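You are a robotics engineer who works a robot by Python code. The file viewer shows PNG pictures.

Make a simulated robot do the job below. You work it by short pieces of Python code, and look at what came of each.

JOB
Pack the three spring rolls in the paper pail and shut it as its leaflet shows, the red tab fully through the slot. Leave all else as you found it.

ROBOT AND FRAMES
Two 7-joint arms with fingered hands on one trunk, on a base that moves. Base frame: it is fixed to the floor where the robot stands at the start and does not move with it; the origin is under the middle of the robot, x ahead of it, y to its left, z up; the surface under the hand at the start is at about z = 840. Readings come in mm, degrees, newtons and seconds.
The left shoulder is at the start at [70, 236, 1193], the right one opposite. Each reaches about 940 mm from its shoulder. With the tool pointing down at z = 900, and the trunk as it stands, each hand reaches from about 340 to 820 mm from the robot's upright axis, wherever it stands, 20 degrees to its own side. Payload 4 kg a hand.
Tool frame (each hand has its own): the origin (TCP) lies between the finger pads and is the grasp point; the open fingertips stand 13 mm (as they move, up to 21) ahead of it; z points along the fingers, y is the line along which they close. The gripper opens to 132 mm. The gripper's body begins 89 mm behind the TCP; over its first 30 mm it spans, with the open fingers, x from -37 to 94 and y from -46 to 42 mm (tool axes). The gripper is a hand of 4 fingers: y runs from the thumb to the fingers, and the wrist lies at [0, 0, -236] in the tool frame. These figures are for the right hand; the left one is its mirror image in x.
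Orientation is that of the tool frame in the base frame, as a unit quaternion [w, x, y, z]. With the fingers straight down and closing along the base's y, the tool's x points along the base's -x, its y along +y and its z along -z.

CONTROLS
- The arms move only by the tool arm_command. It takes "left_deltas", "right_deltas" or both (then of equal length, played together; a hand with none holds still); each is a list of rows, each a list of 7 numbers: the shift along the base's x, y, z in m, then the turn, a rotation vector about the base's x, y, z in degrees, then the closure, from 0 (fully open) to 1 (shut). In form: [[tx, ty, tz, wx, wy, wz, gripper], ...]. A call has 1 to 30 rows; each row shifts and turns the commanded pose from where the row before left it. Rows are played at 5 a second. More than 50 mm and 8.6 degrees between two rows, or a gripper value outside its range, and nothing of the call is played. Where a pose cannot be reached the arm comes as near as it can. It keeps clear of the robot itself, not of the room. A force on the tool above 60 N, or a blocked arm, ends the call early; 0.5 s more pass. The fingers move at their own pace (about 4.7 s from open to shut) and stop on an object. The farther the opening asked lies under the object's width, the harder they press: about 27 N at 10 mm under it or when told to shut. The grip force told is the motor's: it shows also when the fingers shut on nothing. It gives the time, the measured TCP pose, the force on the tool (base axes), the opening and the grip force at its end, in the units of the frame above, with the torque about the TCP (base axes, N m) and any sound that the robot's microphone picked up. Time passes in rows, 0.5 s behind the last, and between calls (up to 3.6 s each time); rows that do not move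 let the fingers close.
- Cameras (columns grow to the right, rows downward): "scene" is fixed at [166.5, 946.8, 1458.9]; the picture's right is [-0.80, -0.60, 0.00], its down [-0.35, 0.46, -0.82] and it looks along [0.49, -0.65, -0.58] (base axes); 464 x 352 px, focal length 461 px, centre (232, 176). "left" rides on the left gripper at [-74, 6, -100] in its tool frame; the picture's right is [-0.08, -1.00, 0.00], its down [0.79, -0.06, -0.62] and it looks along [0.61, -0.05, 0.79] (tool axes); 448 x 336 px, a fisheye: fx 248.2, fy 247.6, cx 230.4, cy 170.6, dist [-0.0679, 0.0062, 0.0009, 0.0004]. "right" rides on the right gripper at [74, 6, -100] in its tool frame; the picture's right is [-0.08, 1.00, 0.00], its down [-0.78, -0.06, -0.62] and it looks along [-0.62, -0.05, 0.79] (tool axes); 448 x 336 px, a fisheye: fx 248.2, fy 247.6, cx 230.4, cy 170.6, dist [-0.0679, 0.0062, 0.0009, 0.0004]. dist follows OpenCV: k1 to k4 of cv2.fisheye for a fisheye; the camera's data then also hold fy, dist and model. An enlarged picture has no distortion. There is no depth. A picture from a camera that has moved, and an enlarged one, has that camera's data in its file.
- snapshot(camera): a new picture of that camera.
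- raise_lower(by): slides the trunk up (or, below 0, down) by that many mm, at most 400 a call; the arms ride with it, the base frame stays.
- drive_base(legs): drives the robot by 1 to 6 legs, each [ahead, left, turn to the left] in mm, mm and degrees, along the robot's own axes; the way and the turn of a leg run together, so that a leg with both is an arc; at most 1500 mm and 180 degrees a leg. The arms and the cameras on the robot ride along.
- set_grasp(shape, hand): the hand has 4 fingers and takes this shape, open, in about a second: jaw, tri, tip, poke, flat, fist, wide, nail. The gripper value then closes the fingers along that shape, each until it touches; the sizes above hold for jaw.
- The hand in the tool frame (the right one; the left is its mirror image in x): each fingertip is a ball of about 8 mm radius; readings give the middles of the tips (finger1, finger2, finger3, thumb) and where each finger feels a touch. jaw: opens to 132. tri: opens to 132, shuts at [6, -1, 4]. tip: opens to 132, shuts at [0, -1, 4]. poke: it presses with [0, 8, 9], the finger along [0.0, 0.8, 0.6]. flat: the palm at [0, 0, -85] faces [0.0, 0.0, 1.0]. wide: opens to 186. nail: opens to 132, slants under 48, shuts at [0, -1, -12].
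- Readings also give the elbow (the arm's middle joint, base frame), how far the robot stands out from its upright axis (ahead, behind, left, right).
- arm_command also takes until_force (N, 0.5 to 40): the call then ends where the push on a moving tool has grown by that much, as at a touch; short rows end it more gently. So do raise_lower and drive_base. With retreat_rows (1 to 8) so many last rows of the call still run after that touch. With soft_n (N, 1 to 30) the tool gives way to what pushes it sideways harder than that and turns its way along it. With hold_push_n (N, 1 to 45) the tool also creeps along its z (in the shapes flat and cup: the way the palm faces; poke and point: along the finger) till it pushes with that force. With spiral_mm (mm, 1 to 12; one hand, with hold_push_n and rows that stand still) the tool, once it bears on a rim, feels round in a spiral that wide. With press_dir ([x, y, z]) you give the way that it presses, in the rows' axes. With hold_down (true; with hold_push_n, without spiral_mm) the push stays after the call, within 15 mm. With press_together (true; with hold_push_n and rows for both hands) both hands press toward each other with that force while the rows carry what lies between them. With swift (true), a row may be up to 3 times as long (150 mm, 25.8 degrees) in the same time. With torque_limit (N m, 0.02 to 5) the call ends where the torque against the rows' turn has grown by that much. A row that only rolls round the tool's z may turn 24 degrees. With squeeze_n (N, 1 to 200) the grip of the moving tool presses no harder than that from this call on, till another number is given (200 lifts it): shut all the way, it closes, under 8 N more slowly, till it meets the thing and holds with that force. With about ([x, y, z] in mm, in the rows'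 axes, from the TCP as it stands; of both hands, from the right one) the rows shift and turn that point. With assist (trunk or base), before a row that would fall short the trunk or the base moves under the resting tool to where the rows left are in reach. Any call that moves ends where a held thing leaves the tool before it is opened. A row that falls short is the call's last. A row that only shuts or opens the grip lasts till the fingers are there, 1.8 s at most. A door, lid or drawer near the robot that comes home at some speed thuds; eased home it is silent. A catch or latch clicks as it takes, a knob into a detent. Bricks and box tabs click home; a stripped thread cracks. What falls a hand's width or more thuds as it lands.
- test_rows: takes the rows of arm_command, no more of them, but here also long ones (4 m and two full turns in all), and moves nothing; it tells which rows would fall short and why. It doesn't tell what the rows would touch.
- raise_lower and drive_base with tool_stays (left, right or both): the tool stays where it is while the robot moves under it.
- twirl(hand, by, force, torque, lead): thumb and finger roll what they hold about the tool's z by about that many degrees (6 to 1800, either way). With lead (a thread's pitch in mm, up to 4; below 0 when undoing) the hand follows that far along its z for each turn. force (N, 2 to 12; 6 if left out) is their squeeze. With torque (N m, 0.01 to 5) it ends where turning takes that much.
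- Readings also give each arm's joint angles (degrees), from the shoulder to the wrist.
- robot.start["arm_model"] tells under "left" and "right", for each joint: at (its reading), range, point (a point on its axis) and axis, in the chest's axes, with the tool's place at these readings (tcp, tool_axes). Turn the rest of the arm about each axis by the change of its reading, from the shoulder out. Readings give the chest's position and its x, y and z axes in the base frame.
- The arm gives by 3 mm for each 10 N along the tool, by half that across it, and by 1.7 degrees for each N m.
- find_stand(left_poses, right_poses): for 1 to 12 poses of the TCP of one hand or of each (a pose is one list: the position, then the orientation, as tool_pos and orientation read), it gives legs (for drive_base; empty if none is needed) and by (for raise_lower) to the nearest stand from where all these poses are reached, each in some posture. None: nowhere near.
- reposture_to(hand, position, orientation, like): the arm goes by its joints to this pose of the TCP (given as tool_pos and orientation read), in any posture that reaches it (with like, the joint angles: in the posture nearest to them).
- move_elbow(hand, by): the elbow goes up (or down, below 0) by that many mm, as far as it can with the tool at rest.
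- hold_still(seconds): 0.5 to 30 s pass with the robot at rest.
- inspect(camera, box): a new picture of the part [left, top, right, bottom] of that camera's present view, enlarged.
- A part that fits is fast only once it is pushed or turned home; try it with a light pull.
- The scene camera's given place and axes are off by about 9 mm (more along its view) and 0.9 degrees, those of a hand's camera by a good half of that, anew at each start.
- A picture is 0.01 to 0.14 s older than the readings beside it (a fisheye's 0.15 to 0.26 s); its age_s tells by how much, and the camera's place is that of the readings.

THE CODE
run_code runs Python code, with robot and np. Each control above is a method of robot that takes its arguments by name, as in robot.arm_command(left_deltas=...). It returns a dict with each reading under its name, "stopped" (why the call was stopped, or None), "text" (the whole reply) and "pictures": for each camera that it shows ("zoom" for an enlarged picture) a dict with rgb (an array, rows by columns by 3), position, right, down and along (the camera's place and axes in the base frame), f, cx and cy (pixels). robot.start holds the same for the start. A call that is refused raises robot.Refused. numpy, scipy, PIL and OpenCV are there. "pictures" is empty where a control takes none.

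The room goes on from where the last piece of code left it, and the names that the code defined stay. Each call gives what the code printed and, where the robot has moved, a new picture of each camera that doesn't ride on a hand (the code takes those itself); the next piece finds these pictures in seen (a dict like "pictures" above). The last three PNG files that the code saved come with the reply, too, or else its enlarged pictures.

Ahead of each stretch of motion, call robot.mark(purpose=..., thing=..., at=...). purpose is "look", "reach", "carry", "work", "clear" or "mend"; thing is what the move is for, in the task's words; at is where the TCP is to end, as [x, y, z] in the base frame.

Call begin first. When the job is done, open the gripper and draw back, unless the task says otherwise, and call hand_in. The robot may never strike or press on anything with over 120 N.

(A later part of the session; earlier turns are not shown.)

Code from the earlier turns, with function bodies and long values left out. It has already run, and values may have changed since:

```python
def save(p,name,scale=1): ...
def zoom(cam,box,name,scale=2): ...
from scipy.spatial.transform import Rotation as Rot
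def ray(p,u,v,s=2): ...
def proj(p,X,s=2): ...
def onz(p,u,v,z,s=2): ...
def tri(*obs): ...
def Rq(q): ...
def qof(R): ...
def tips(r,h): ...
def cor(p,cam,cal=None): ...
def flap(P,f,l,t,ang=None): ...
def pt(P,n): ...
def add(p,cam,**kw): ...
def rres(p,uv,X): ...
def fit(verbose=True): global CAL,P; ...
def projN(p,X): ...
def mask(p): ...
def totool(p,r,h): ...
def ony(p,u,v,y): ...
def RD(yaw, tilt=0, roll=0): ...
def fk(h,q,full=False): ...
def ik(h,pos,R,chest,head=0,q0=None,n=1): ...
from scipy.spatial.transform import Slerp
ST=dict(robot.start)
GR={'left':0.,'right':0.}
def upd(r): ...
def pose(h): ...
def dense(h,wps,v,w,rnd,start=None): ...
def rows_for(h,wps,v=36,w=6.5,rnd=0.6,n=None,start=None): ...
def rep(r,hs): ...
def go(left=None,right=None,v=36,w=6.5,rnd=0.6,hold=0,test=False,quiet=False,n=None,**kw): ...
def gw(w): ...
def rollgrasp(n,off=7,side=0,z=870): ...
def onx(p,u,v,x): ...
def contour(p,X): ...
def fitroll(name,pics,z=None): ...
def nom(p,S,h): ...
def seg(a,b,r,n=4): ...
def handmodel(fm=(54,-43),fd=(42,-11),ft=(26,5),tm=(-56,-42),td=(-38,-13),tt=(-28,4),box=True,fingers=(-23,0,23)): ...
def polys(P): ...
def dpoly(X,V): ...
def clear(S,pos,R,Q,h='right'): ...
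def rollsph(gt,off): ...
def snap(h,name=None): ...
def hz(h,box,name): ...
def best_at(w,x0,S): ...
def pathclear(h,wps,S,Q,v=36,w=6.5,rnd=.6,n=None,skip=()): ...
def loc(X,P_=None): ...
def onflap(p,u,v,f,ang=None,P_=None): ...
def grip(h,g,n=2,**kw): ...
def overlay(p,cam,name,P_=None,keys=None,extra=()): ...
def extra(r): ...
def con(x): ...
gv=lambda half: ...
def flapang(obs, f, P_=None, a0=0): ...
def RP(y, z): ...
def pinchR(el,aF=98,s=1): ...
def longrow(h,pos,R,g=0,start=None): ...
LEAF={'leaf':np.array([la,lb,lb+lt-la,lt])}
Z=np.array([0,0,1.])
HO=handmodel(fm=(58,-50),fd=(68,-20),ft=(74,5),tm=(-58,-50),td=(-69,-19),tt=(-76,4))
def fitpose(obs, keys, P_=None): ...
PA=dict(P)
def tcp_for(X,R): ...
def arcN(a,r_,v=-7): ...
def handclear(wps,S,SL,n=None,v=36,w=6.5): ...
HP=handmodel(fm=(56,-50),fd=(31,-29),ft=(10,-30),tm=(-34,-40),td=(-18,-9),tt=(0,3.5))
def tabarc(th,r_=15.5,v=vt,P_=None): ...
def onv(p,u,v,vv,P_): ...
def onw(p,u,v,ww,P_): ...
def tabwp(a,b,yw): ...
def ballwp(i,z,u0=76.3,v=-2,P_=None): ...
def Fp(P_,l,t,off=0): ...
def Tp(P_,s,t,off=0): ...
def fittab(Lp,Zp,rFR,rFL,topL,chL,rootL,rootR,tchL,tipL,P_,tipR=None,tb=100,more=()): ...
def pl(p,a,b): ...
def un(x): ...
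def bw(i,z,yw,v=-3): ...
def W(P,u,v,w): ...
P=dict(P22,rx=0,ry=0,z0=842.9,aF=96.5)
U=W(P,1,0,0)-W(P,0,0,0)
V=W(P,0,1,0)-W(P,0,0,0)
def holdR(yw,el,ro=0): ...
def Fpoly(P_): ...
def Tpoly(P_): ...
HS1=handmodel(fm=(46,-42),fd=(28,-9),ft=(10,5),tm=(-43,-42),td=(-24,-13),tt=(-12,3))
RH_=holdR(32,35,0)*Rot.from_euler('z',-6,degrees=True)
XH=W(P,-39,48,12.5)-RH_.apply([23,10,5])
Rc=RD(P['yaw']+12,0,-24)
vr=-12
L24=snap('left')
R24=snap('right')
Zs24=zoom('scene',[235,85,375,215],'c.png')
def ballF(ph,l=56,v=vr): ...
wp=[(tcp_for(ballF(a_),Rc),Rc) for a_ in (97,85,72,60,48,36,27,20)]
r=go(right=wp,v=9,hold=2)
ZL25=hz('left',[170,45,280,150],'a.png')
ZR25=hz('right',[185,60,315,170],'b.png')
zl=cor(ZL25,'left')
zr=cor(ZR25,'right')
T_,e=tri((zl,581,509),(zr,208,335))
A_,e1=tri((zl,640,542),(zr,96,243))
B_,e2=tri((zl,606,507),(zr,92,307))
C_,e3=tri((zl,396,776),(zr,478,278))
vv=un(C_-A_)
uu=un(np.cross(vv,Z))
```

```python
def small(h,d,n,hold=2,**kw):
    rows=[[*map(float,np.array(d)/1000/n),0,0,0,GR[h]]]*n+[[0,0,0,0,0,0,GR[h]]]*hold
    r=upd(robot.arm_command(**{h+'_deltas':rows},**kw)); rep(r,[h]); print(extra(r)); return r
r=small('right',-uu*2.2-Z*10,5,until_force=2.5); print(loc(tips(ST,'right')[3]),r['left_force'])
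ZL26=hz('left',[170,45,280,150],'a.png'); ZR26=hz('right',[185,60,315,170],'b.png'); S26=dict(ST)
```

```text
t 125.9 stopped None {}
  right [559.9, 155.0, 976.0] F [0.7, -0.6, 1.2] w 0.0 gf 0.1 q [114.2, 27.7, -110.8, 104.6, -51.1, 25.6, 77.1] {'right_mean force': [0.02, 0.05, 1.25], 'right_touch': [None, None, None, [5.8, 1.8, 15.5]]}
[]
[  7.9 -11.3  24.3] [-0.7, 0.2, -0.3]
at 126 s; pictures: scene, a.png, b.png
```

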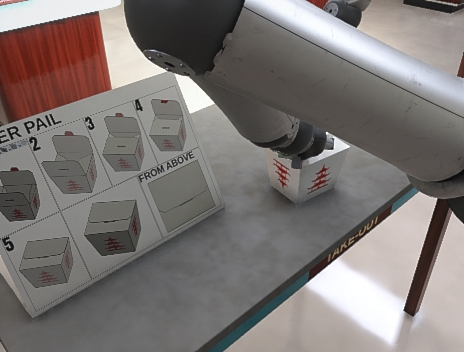

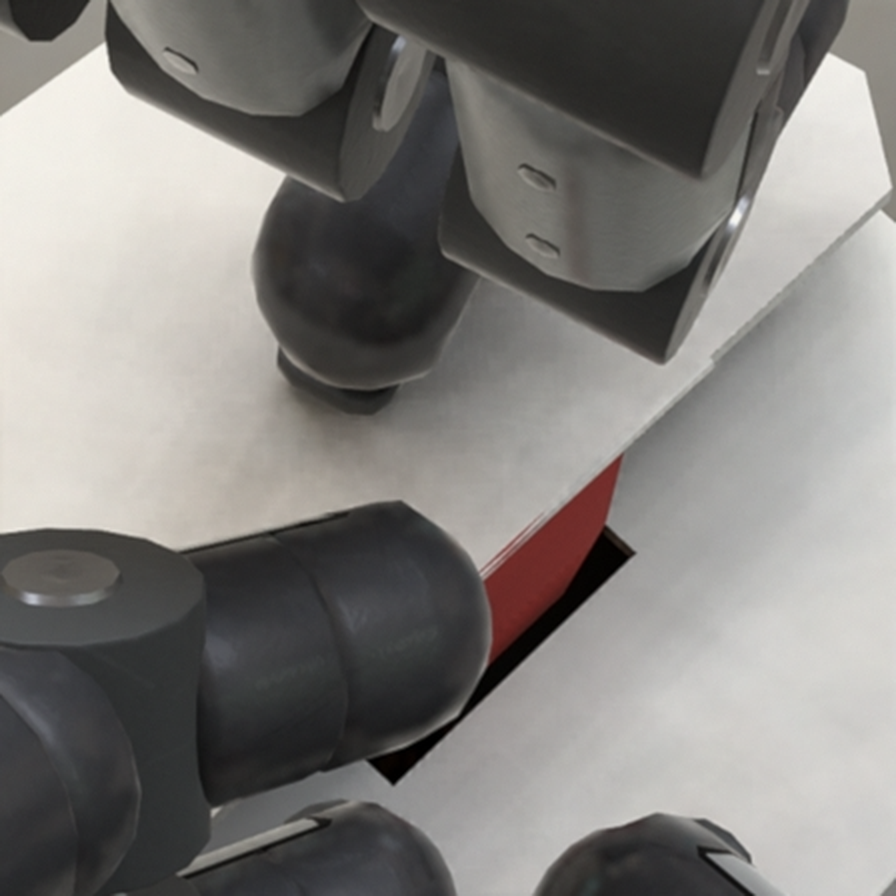

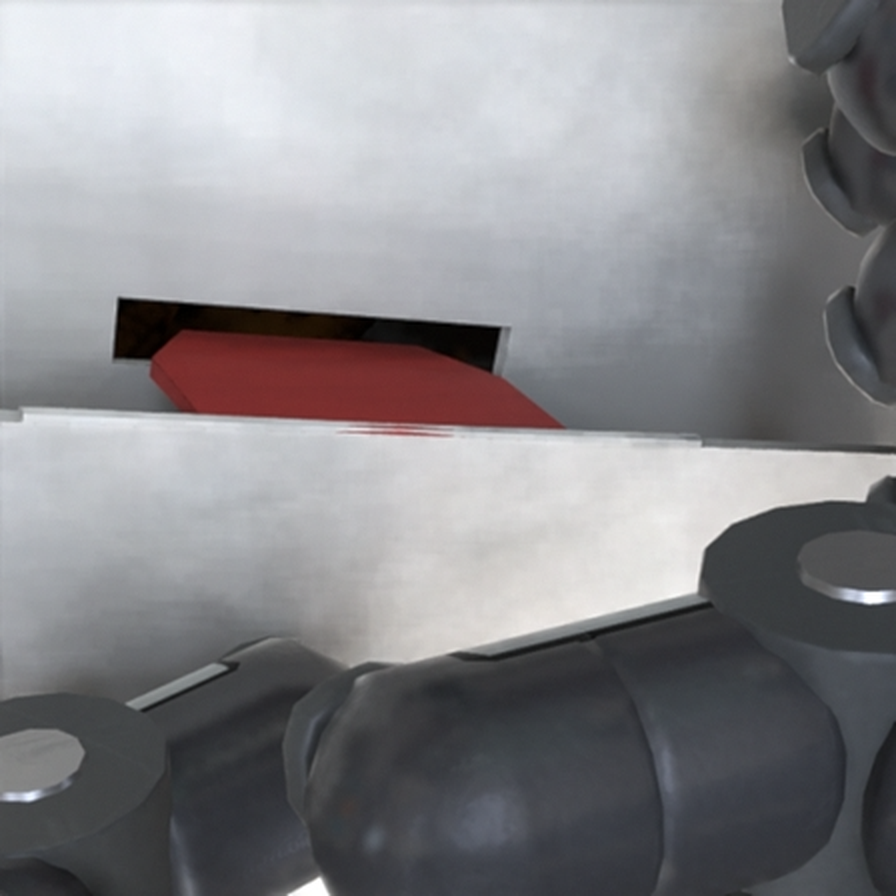

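```python
r=small('right',-uu*1.2-Z*16,8,hold=0,until_force=5); print(loc(tips(ST,'right')[3]),r['left_force'],r['text'][-300:])
L27=snap('left','c.png'); ZL27=hz('left',[170,55,280,160],'a.png'); ZR27=hz('right',[185,60,315,170],'b.png'); S27=dict(ST)
```

```text
t 127.8 stopped None {'heard': 'click'}
  right [559.1, 153.2, 962.4] F [0.5, -0.8, 5.3] w 0.0 gf 0.1 q [113.6, 27.7, -112.1, 104.9, -49.6, 24.5, 76.9] {'right_touch': [None, None, None, [0.1, -2.7, 11.1]]}
['heard: click']
[  7.7 -10.8  12.1] [-0.1, -0.6, -0.2] the tool's z of: [100.0, -260.0]
trunk travel left (down, up): [-673.0, 267.0]
robot x, y, heading: [56.3, 244.6, -10.8]
stands out: [564.0, 288.0, 552.0, 444.0]
chest position: [63.6, 247.2, 1193.3]
chest axes: [[0.9827, -0.185, -0.003], [0.185, 0.9827, -0.0004], [0.003, -0.0002, 1.0]]
heard: click
at 128 s; pictures: scene, c.png, a.png, b.png
```

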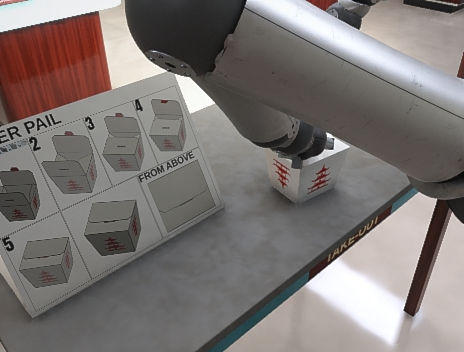

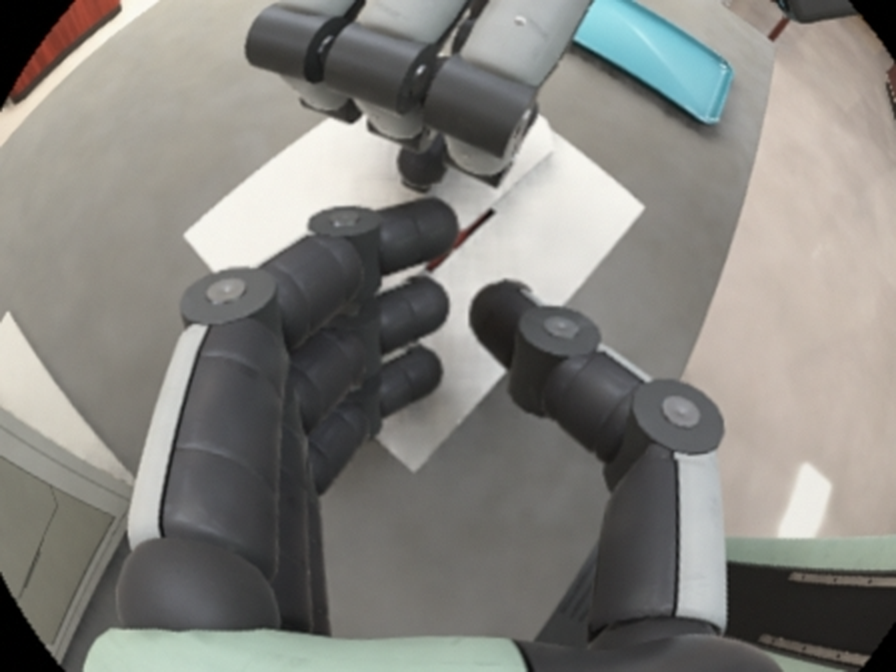

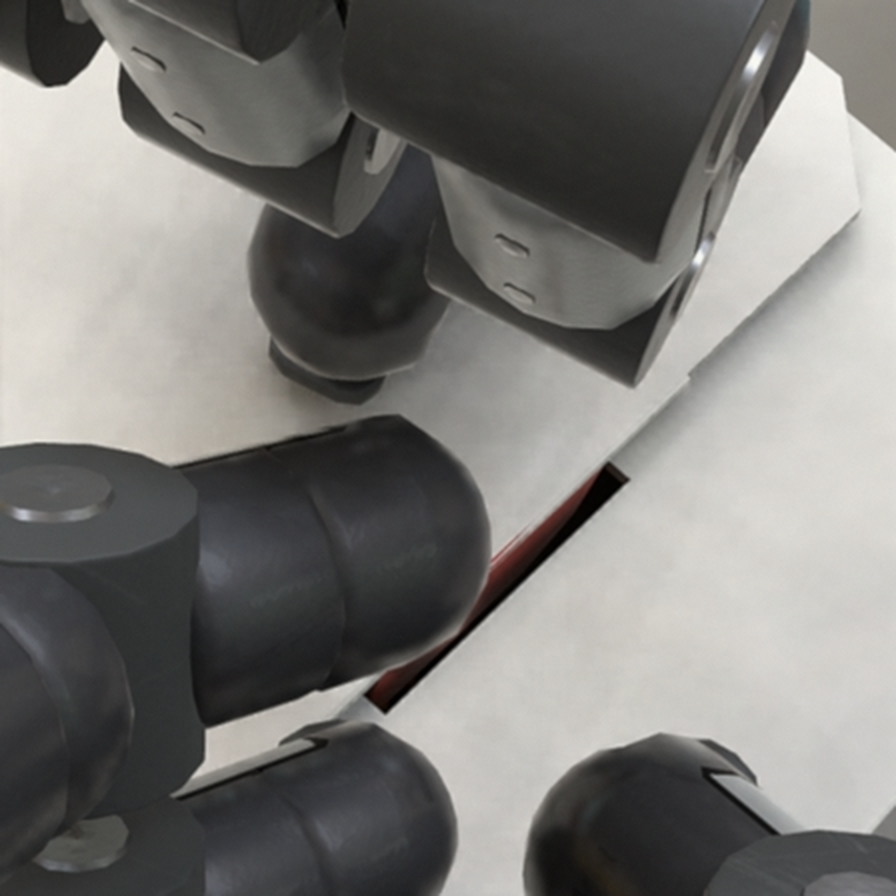

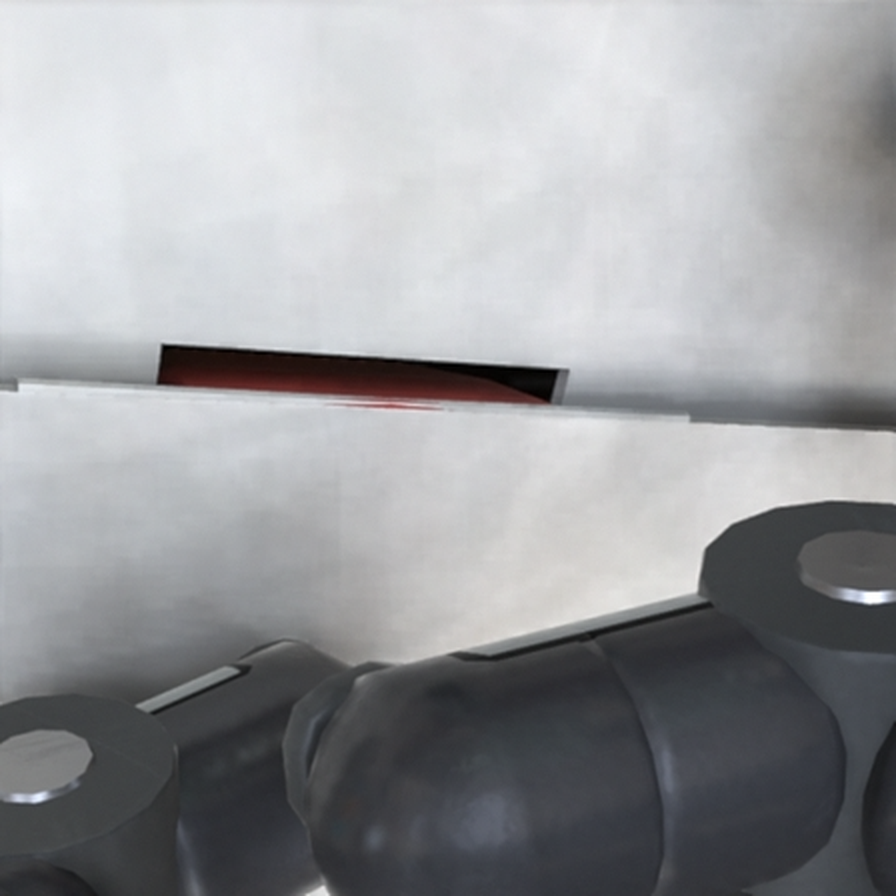

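```python
pr,Rr=pose('right'); pl_,Rl=pose('left')
robot.mark(purpose='clear',thing='shut pail',at=(pr+Z*130-V*70).tolist())
r=go(left=[(pl_+Z*22+V*14,Rl)],right=[(pr+Z*18,Rr),(pr+Z*36-V*4,Rr)],v=7,hold=1); print(extra(r))
L28=snap('left','c.png'); ZL28=hz('left',[150,50,300,170],'a.png'); R28=snap('right','b.png'); S28=dict(ST)
```

```text
t 129.5 stopped None {}
  left [527.5, 227.8, 1005.5] F [-0.5, 0.1, 0.4] w 4.9 gf 0.1 q [-36.6, 132.7, 18.4, 139.3, 6.0, -4.9, -165.9] {}
  right [558.3, 150.2, 994.9] F [0.3, 0.3, 0.0] w 0.0 gf 0.1 q [116.5, 28.5, -110.1, 104.9, -52.2, 27.8, 77.5] {}
[]
at 130 s; pictures: scene, c.png, a.png, b.png
```

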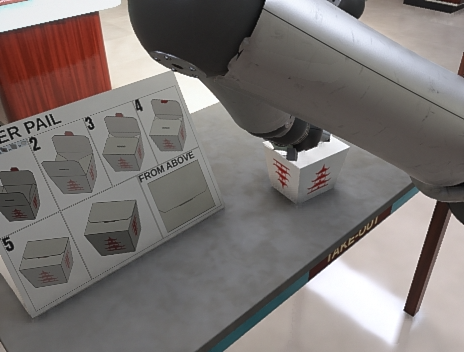

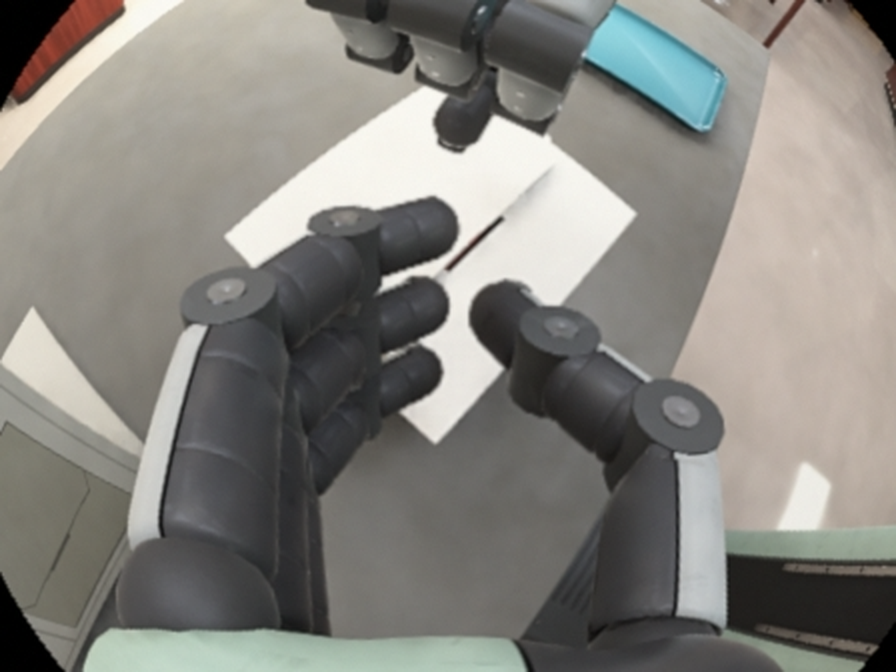

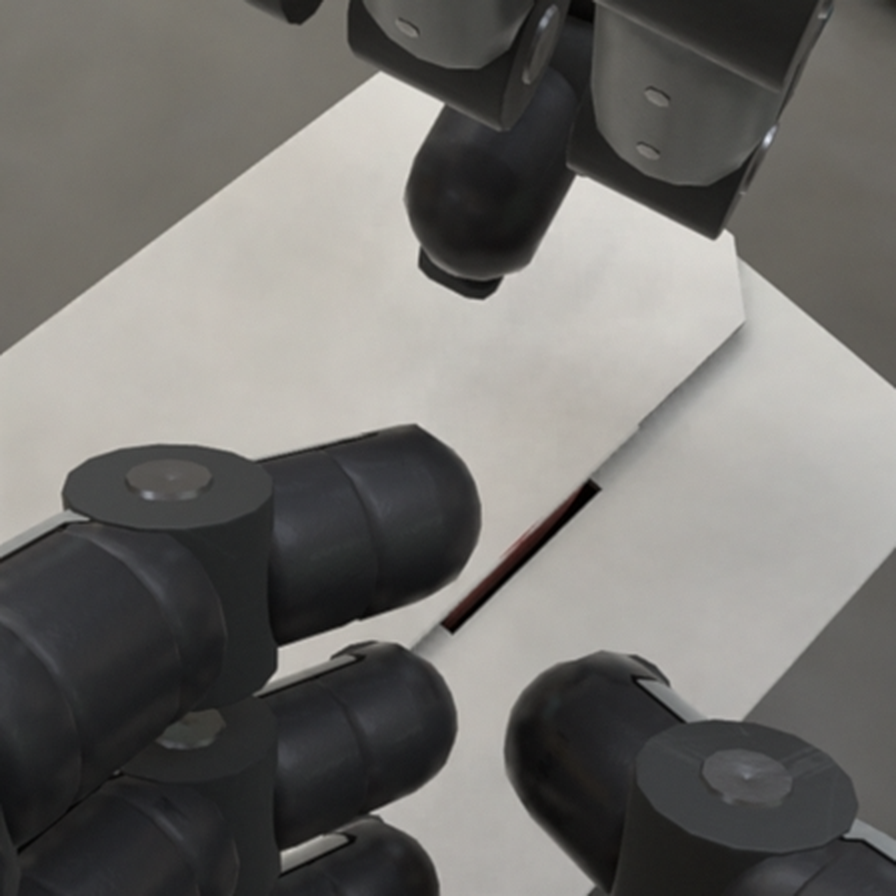

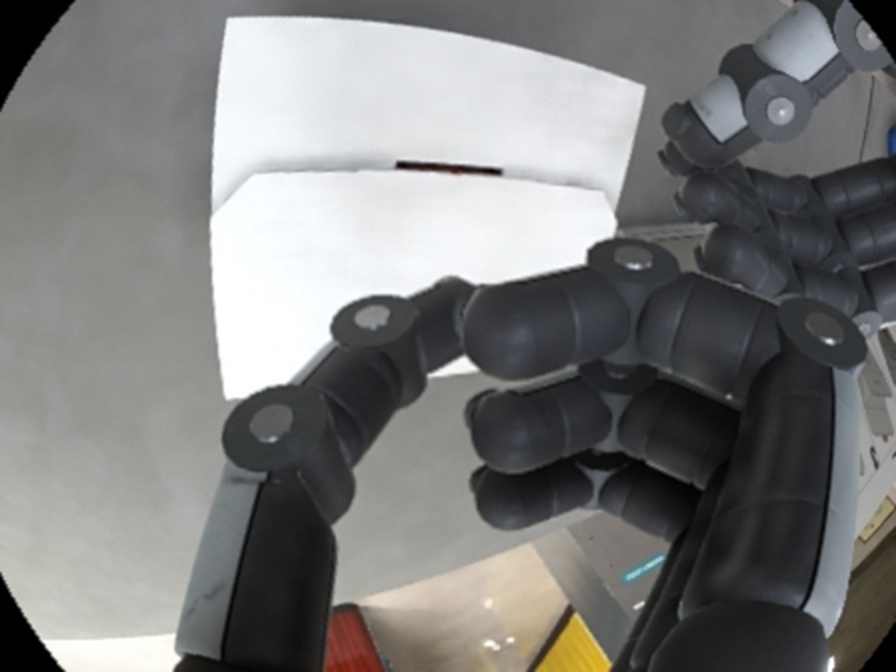

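```python
pr,Rr=pose('right'); pl_,Rl=pose('left')
Rend=Slerp([0,1],Rot.concatenate([Rl,RD(-11)]))(0.6)
wl=[(pl_+Z*40+V*50,None,gw(35)),(W(P,-10,330,130),Rend,0.)]
wr=[(pr+Z*60-V*15,None),(W(P,-20,-130,150),RD(-11,0,-5))]
print(min(c for _,c in pathclear('left',wl,HO,LEAF,n=16)))
t=go(left=wl,right=wr,n=16,test=True)
if 'every row' in t['text']:
    robot.mark(purpose='clear',thing='shut pail',at=W(P,-20,-130,150).tolist())
    r=go(left=wl,right=wr,n=16); print(extra(r))
    if r['stopped'] is None:
        r=upd(robot.set_grasp(shape='jaw',hand='right')); r=upd(robot.hold_still(seconds=2)); rep(r,['left','right']); print(extra(r))
    Zend=zoom('scene',[245,110,365,210],'a.png'); Rend_=snap('right','b.png'); zoom('scene',[280,125,340,170],'c.png')
```

```text
102
16 rows: every row is in reach
left fingertips at the last pose, as now bent (base frame): [[657.0, 485.0, 1079.0], [639.0, 496.0, 1070.0], [621.0, 508.0, 1062.0], [626.0, 479.0, 1076.0]]
right fingertips at the last pose, as now bent (base frame): [[479.0, 60.0, 1132.0], [501.0, 56.0, 1132.0], [524.0, 51.0, 1132.0], [500.0, 48.0, 1094.0]]
t 133.2 stopped None {}
  left [631.3, 489.3, 1078.1] F [-1.1, 0.7, -0.4] w 66.6 gf 0.1 q [-8.2, 135.7, 5.1, 114.6, -34.2, 36.0, -144.7] {}
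  right [500.7, 47.5, 1097.8] F [0.2, -0.8, 0.2] w 0.0 gf 0.0 q [138.9, 29.7, -114.7, 110.6, -70.9, 40.2, 80.6] {}
[]
t 136.2 stopped None {}
  left [630.9, 489.0, 1078.0] F [-0.6, 0.1, -0.1] w 131.9 gf 0.0 q [-8.1, 135.5, 5.0, 114.8, -34.1, 35.9, -144.6] {'left_mean force': [-0.12, -0.02, 0.11]}
  right [500.7, 47.5, 1097.5] F [-0.1, -0.4, -0.2] w 131.8 gf 0.1 q [138.8, 29.7, -114.6, 110.6, -70.9, 40.1, 80.6] {'right_mean force': [0.08, -0.02, 0.02]}
[]
at 136 s; pictures: scene, a.png, b.png, c.png
```

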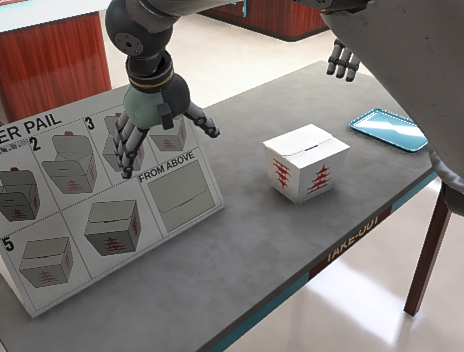

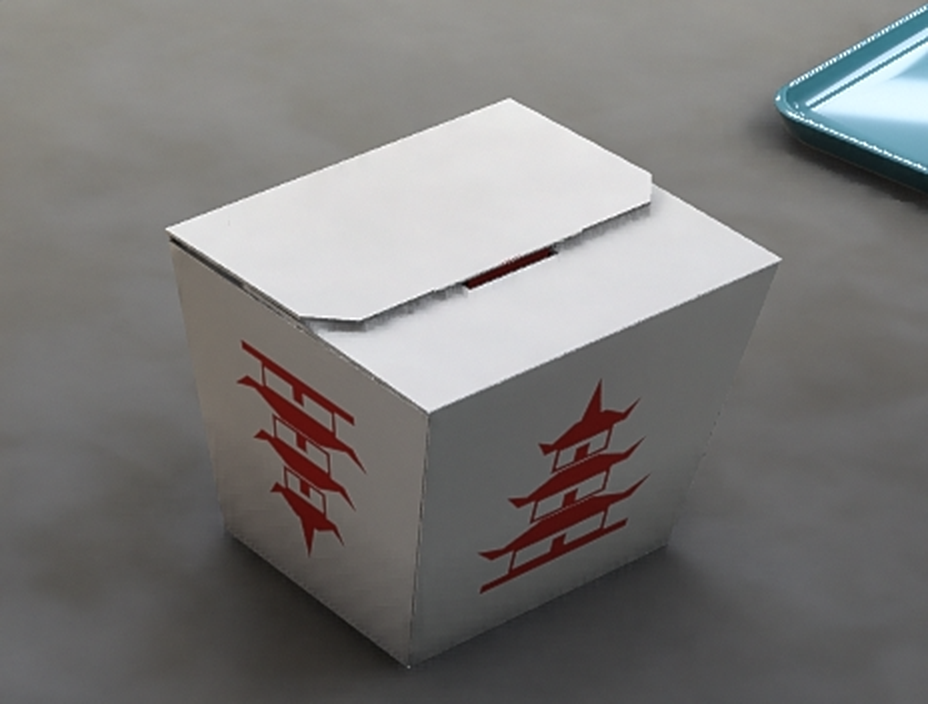

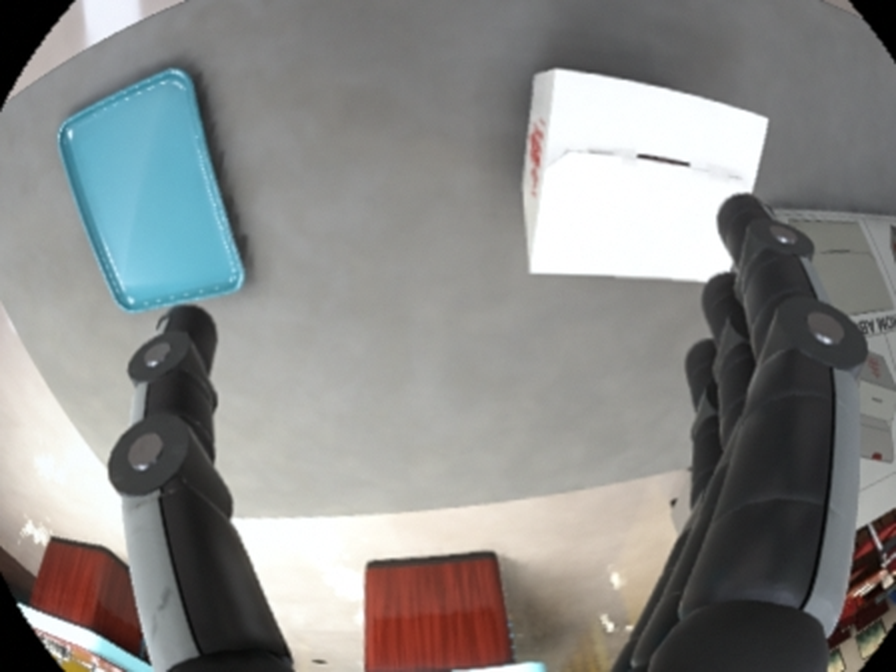

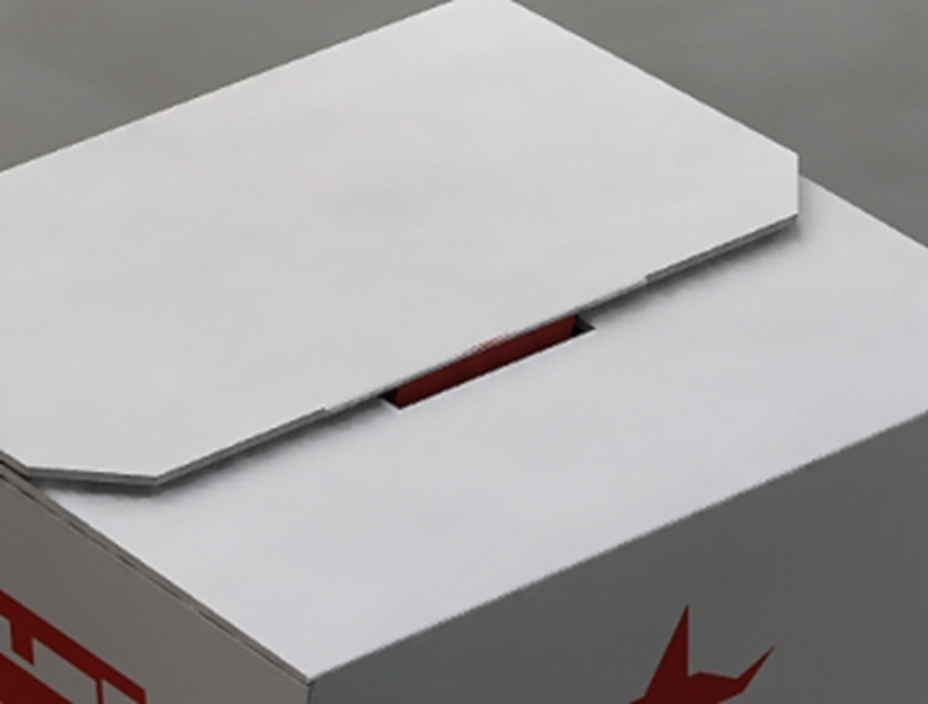

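```python
cs=cor(Zend,'scene')
Pe=fitpose([(cs,(410,669),'b_NL'),(cs,(666,545),'b_NR'),(cs,(227,530),'b_FL'),(cs,(428,415),'r_NL'),(cs,(782,260),'r_NR'),(cs,(169,240),'r_FL'),(cs,(362,319),lambda q:Fp(q,75.8,57.3,.7)),(cs,(651,201),lambda q:Fp(q,75.8,-57.3,.7))],['cx','cy','yaw','aF'],dict(P,aF=0))
print(np.hypot(Pe['cx']-PA['cx'],Pe['cy']-PA['cy']),Pe['yaw']-PA['yaw'])
```

```text
{'cx': 551.4, 'cy': 165.2, 'yaw': -18.9, 'aF': 1.6} [0.8 0.5 0.2 0.8 0.9 1.3 1.  0.4]
7.370618414859999 -8.048013826197382
at 136 s; pictures: none, as the robot has not moved
```

Request:
hand_in()

```text
Handed in.
```

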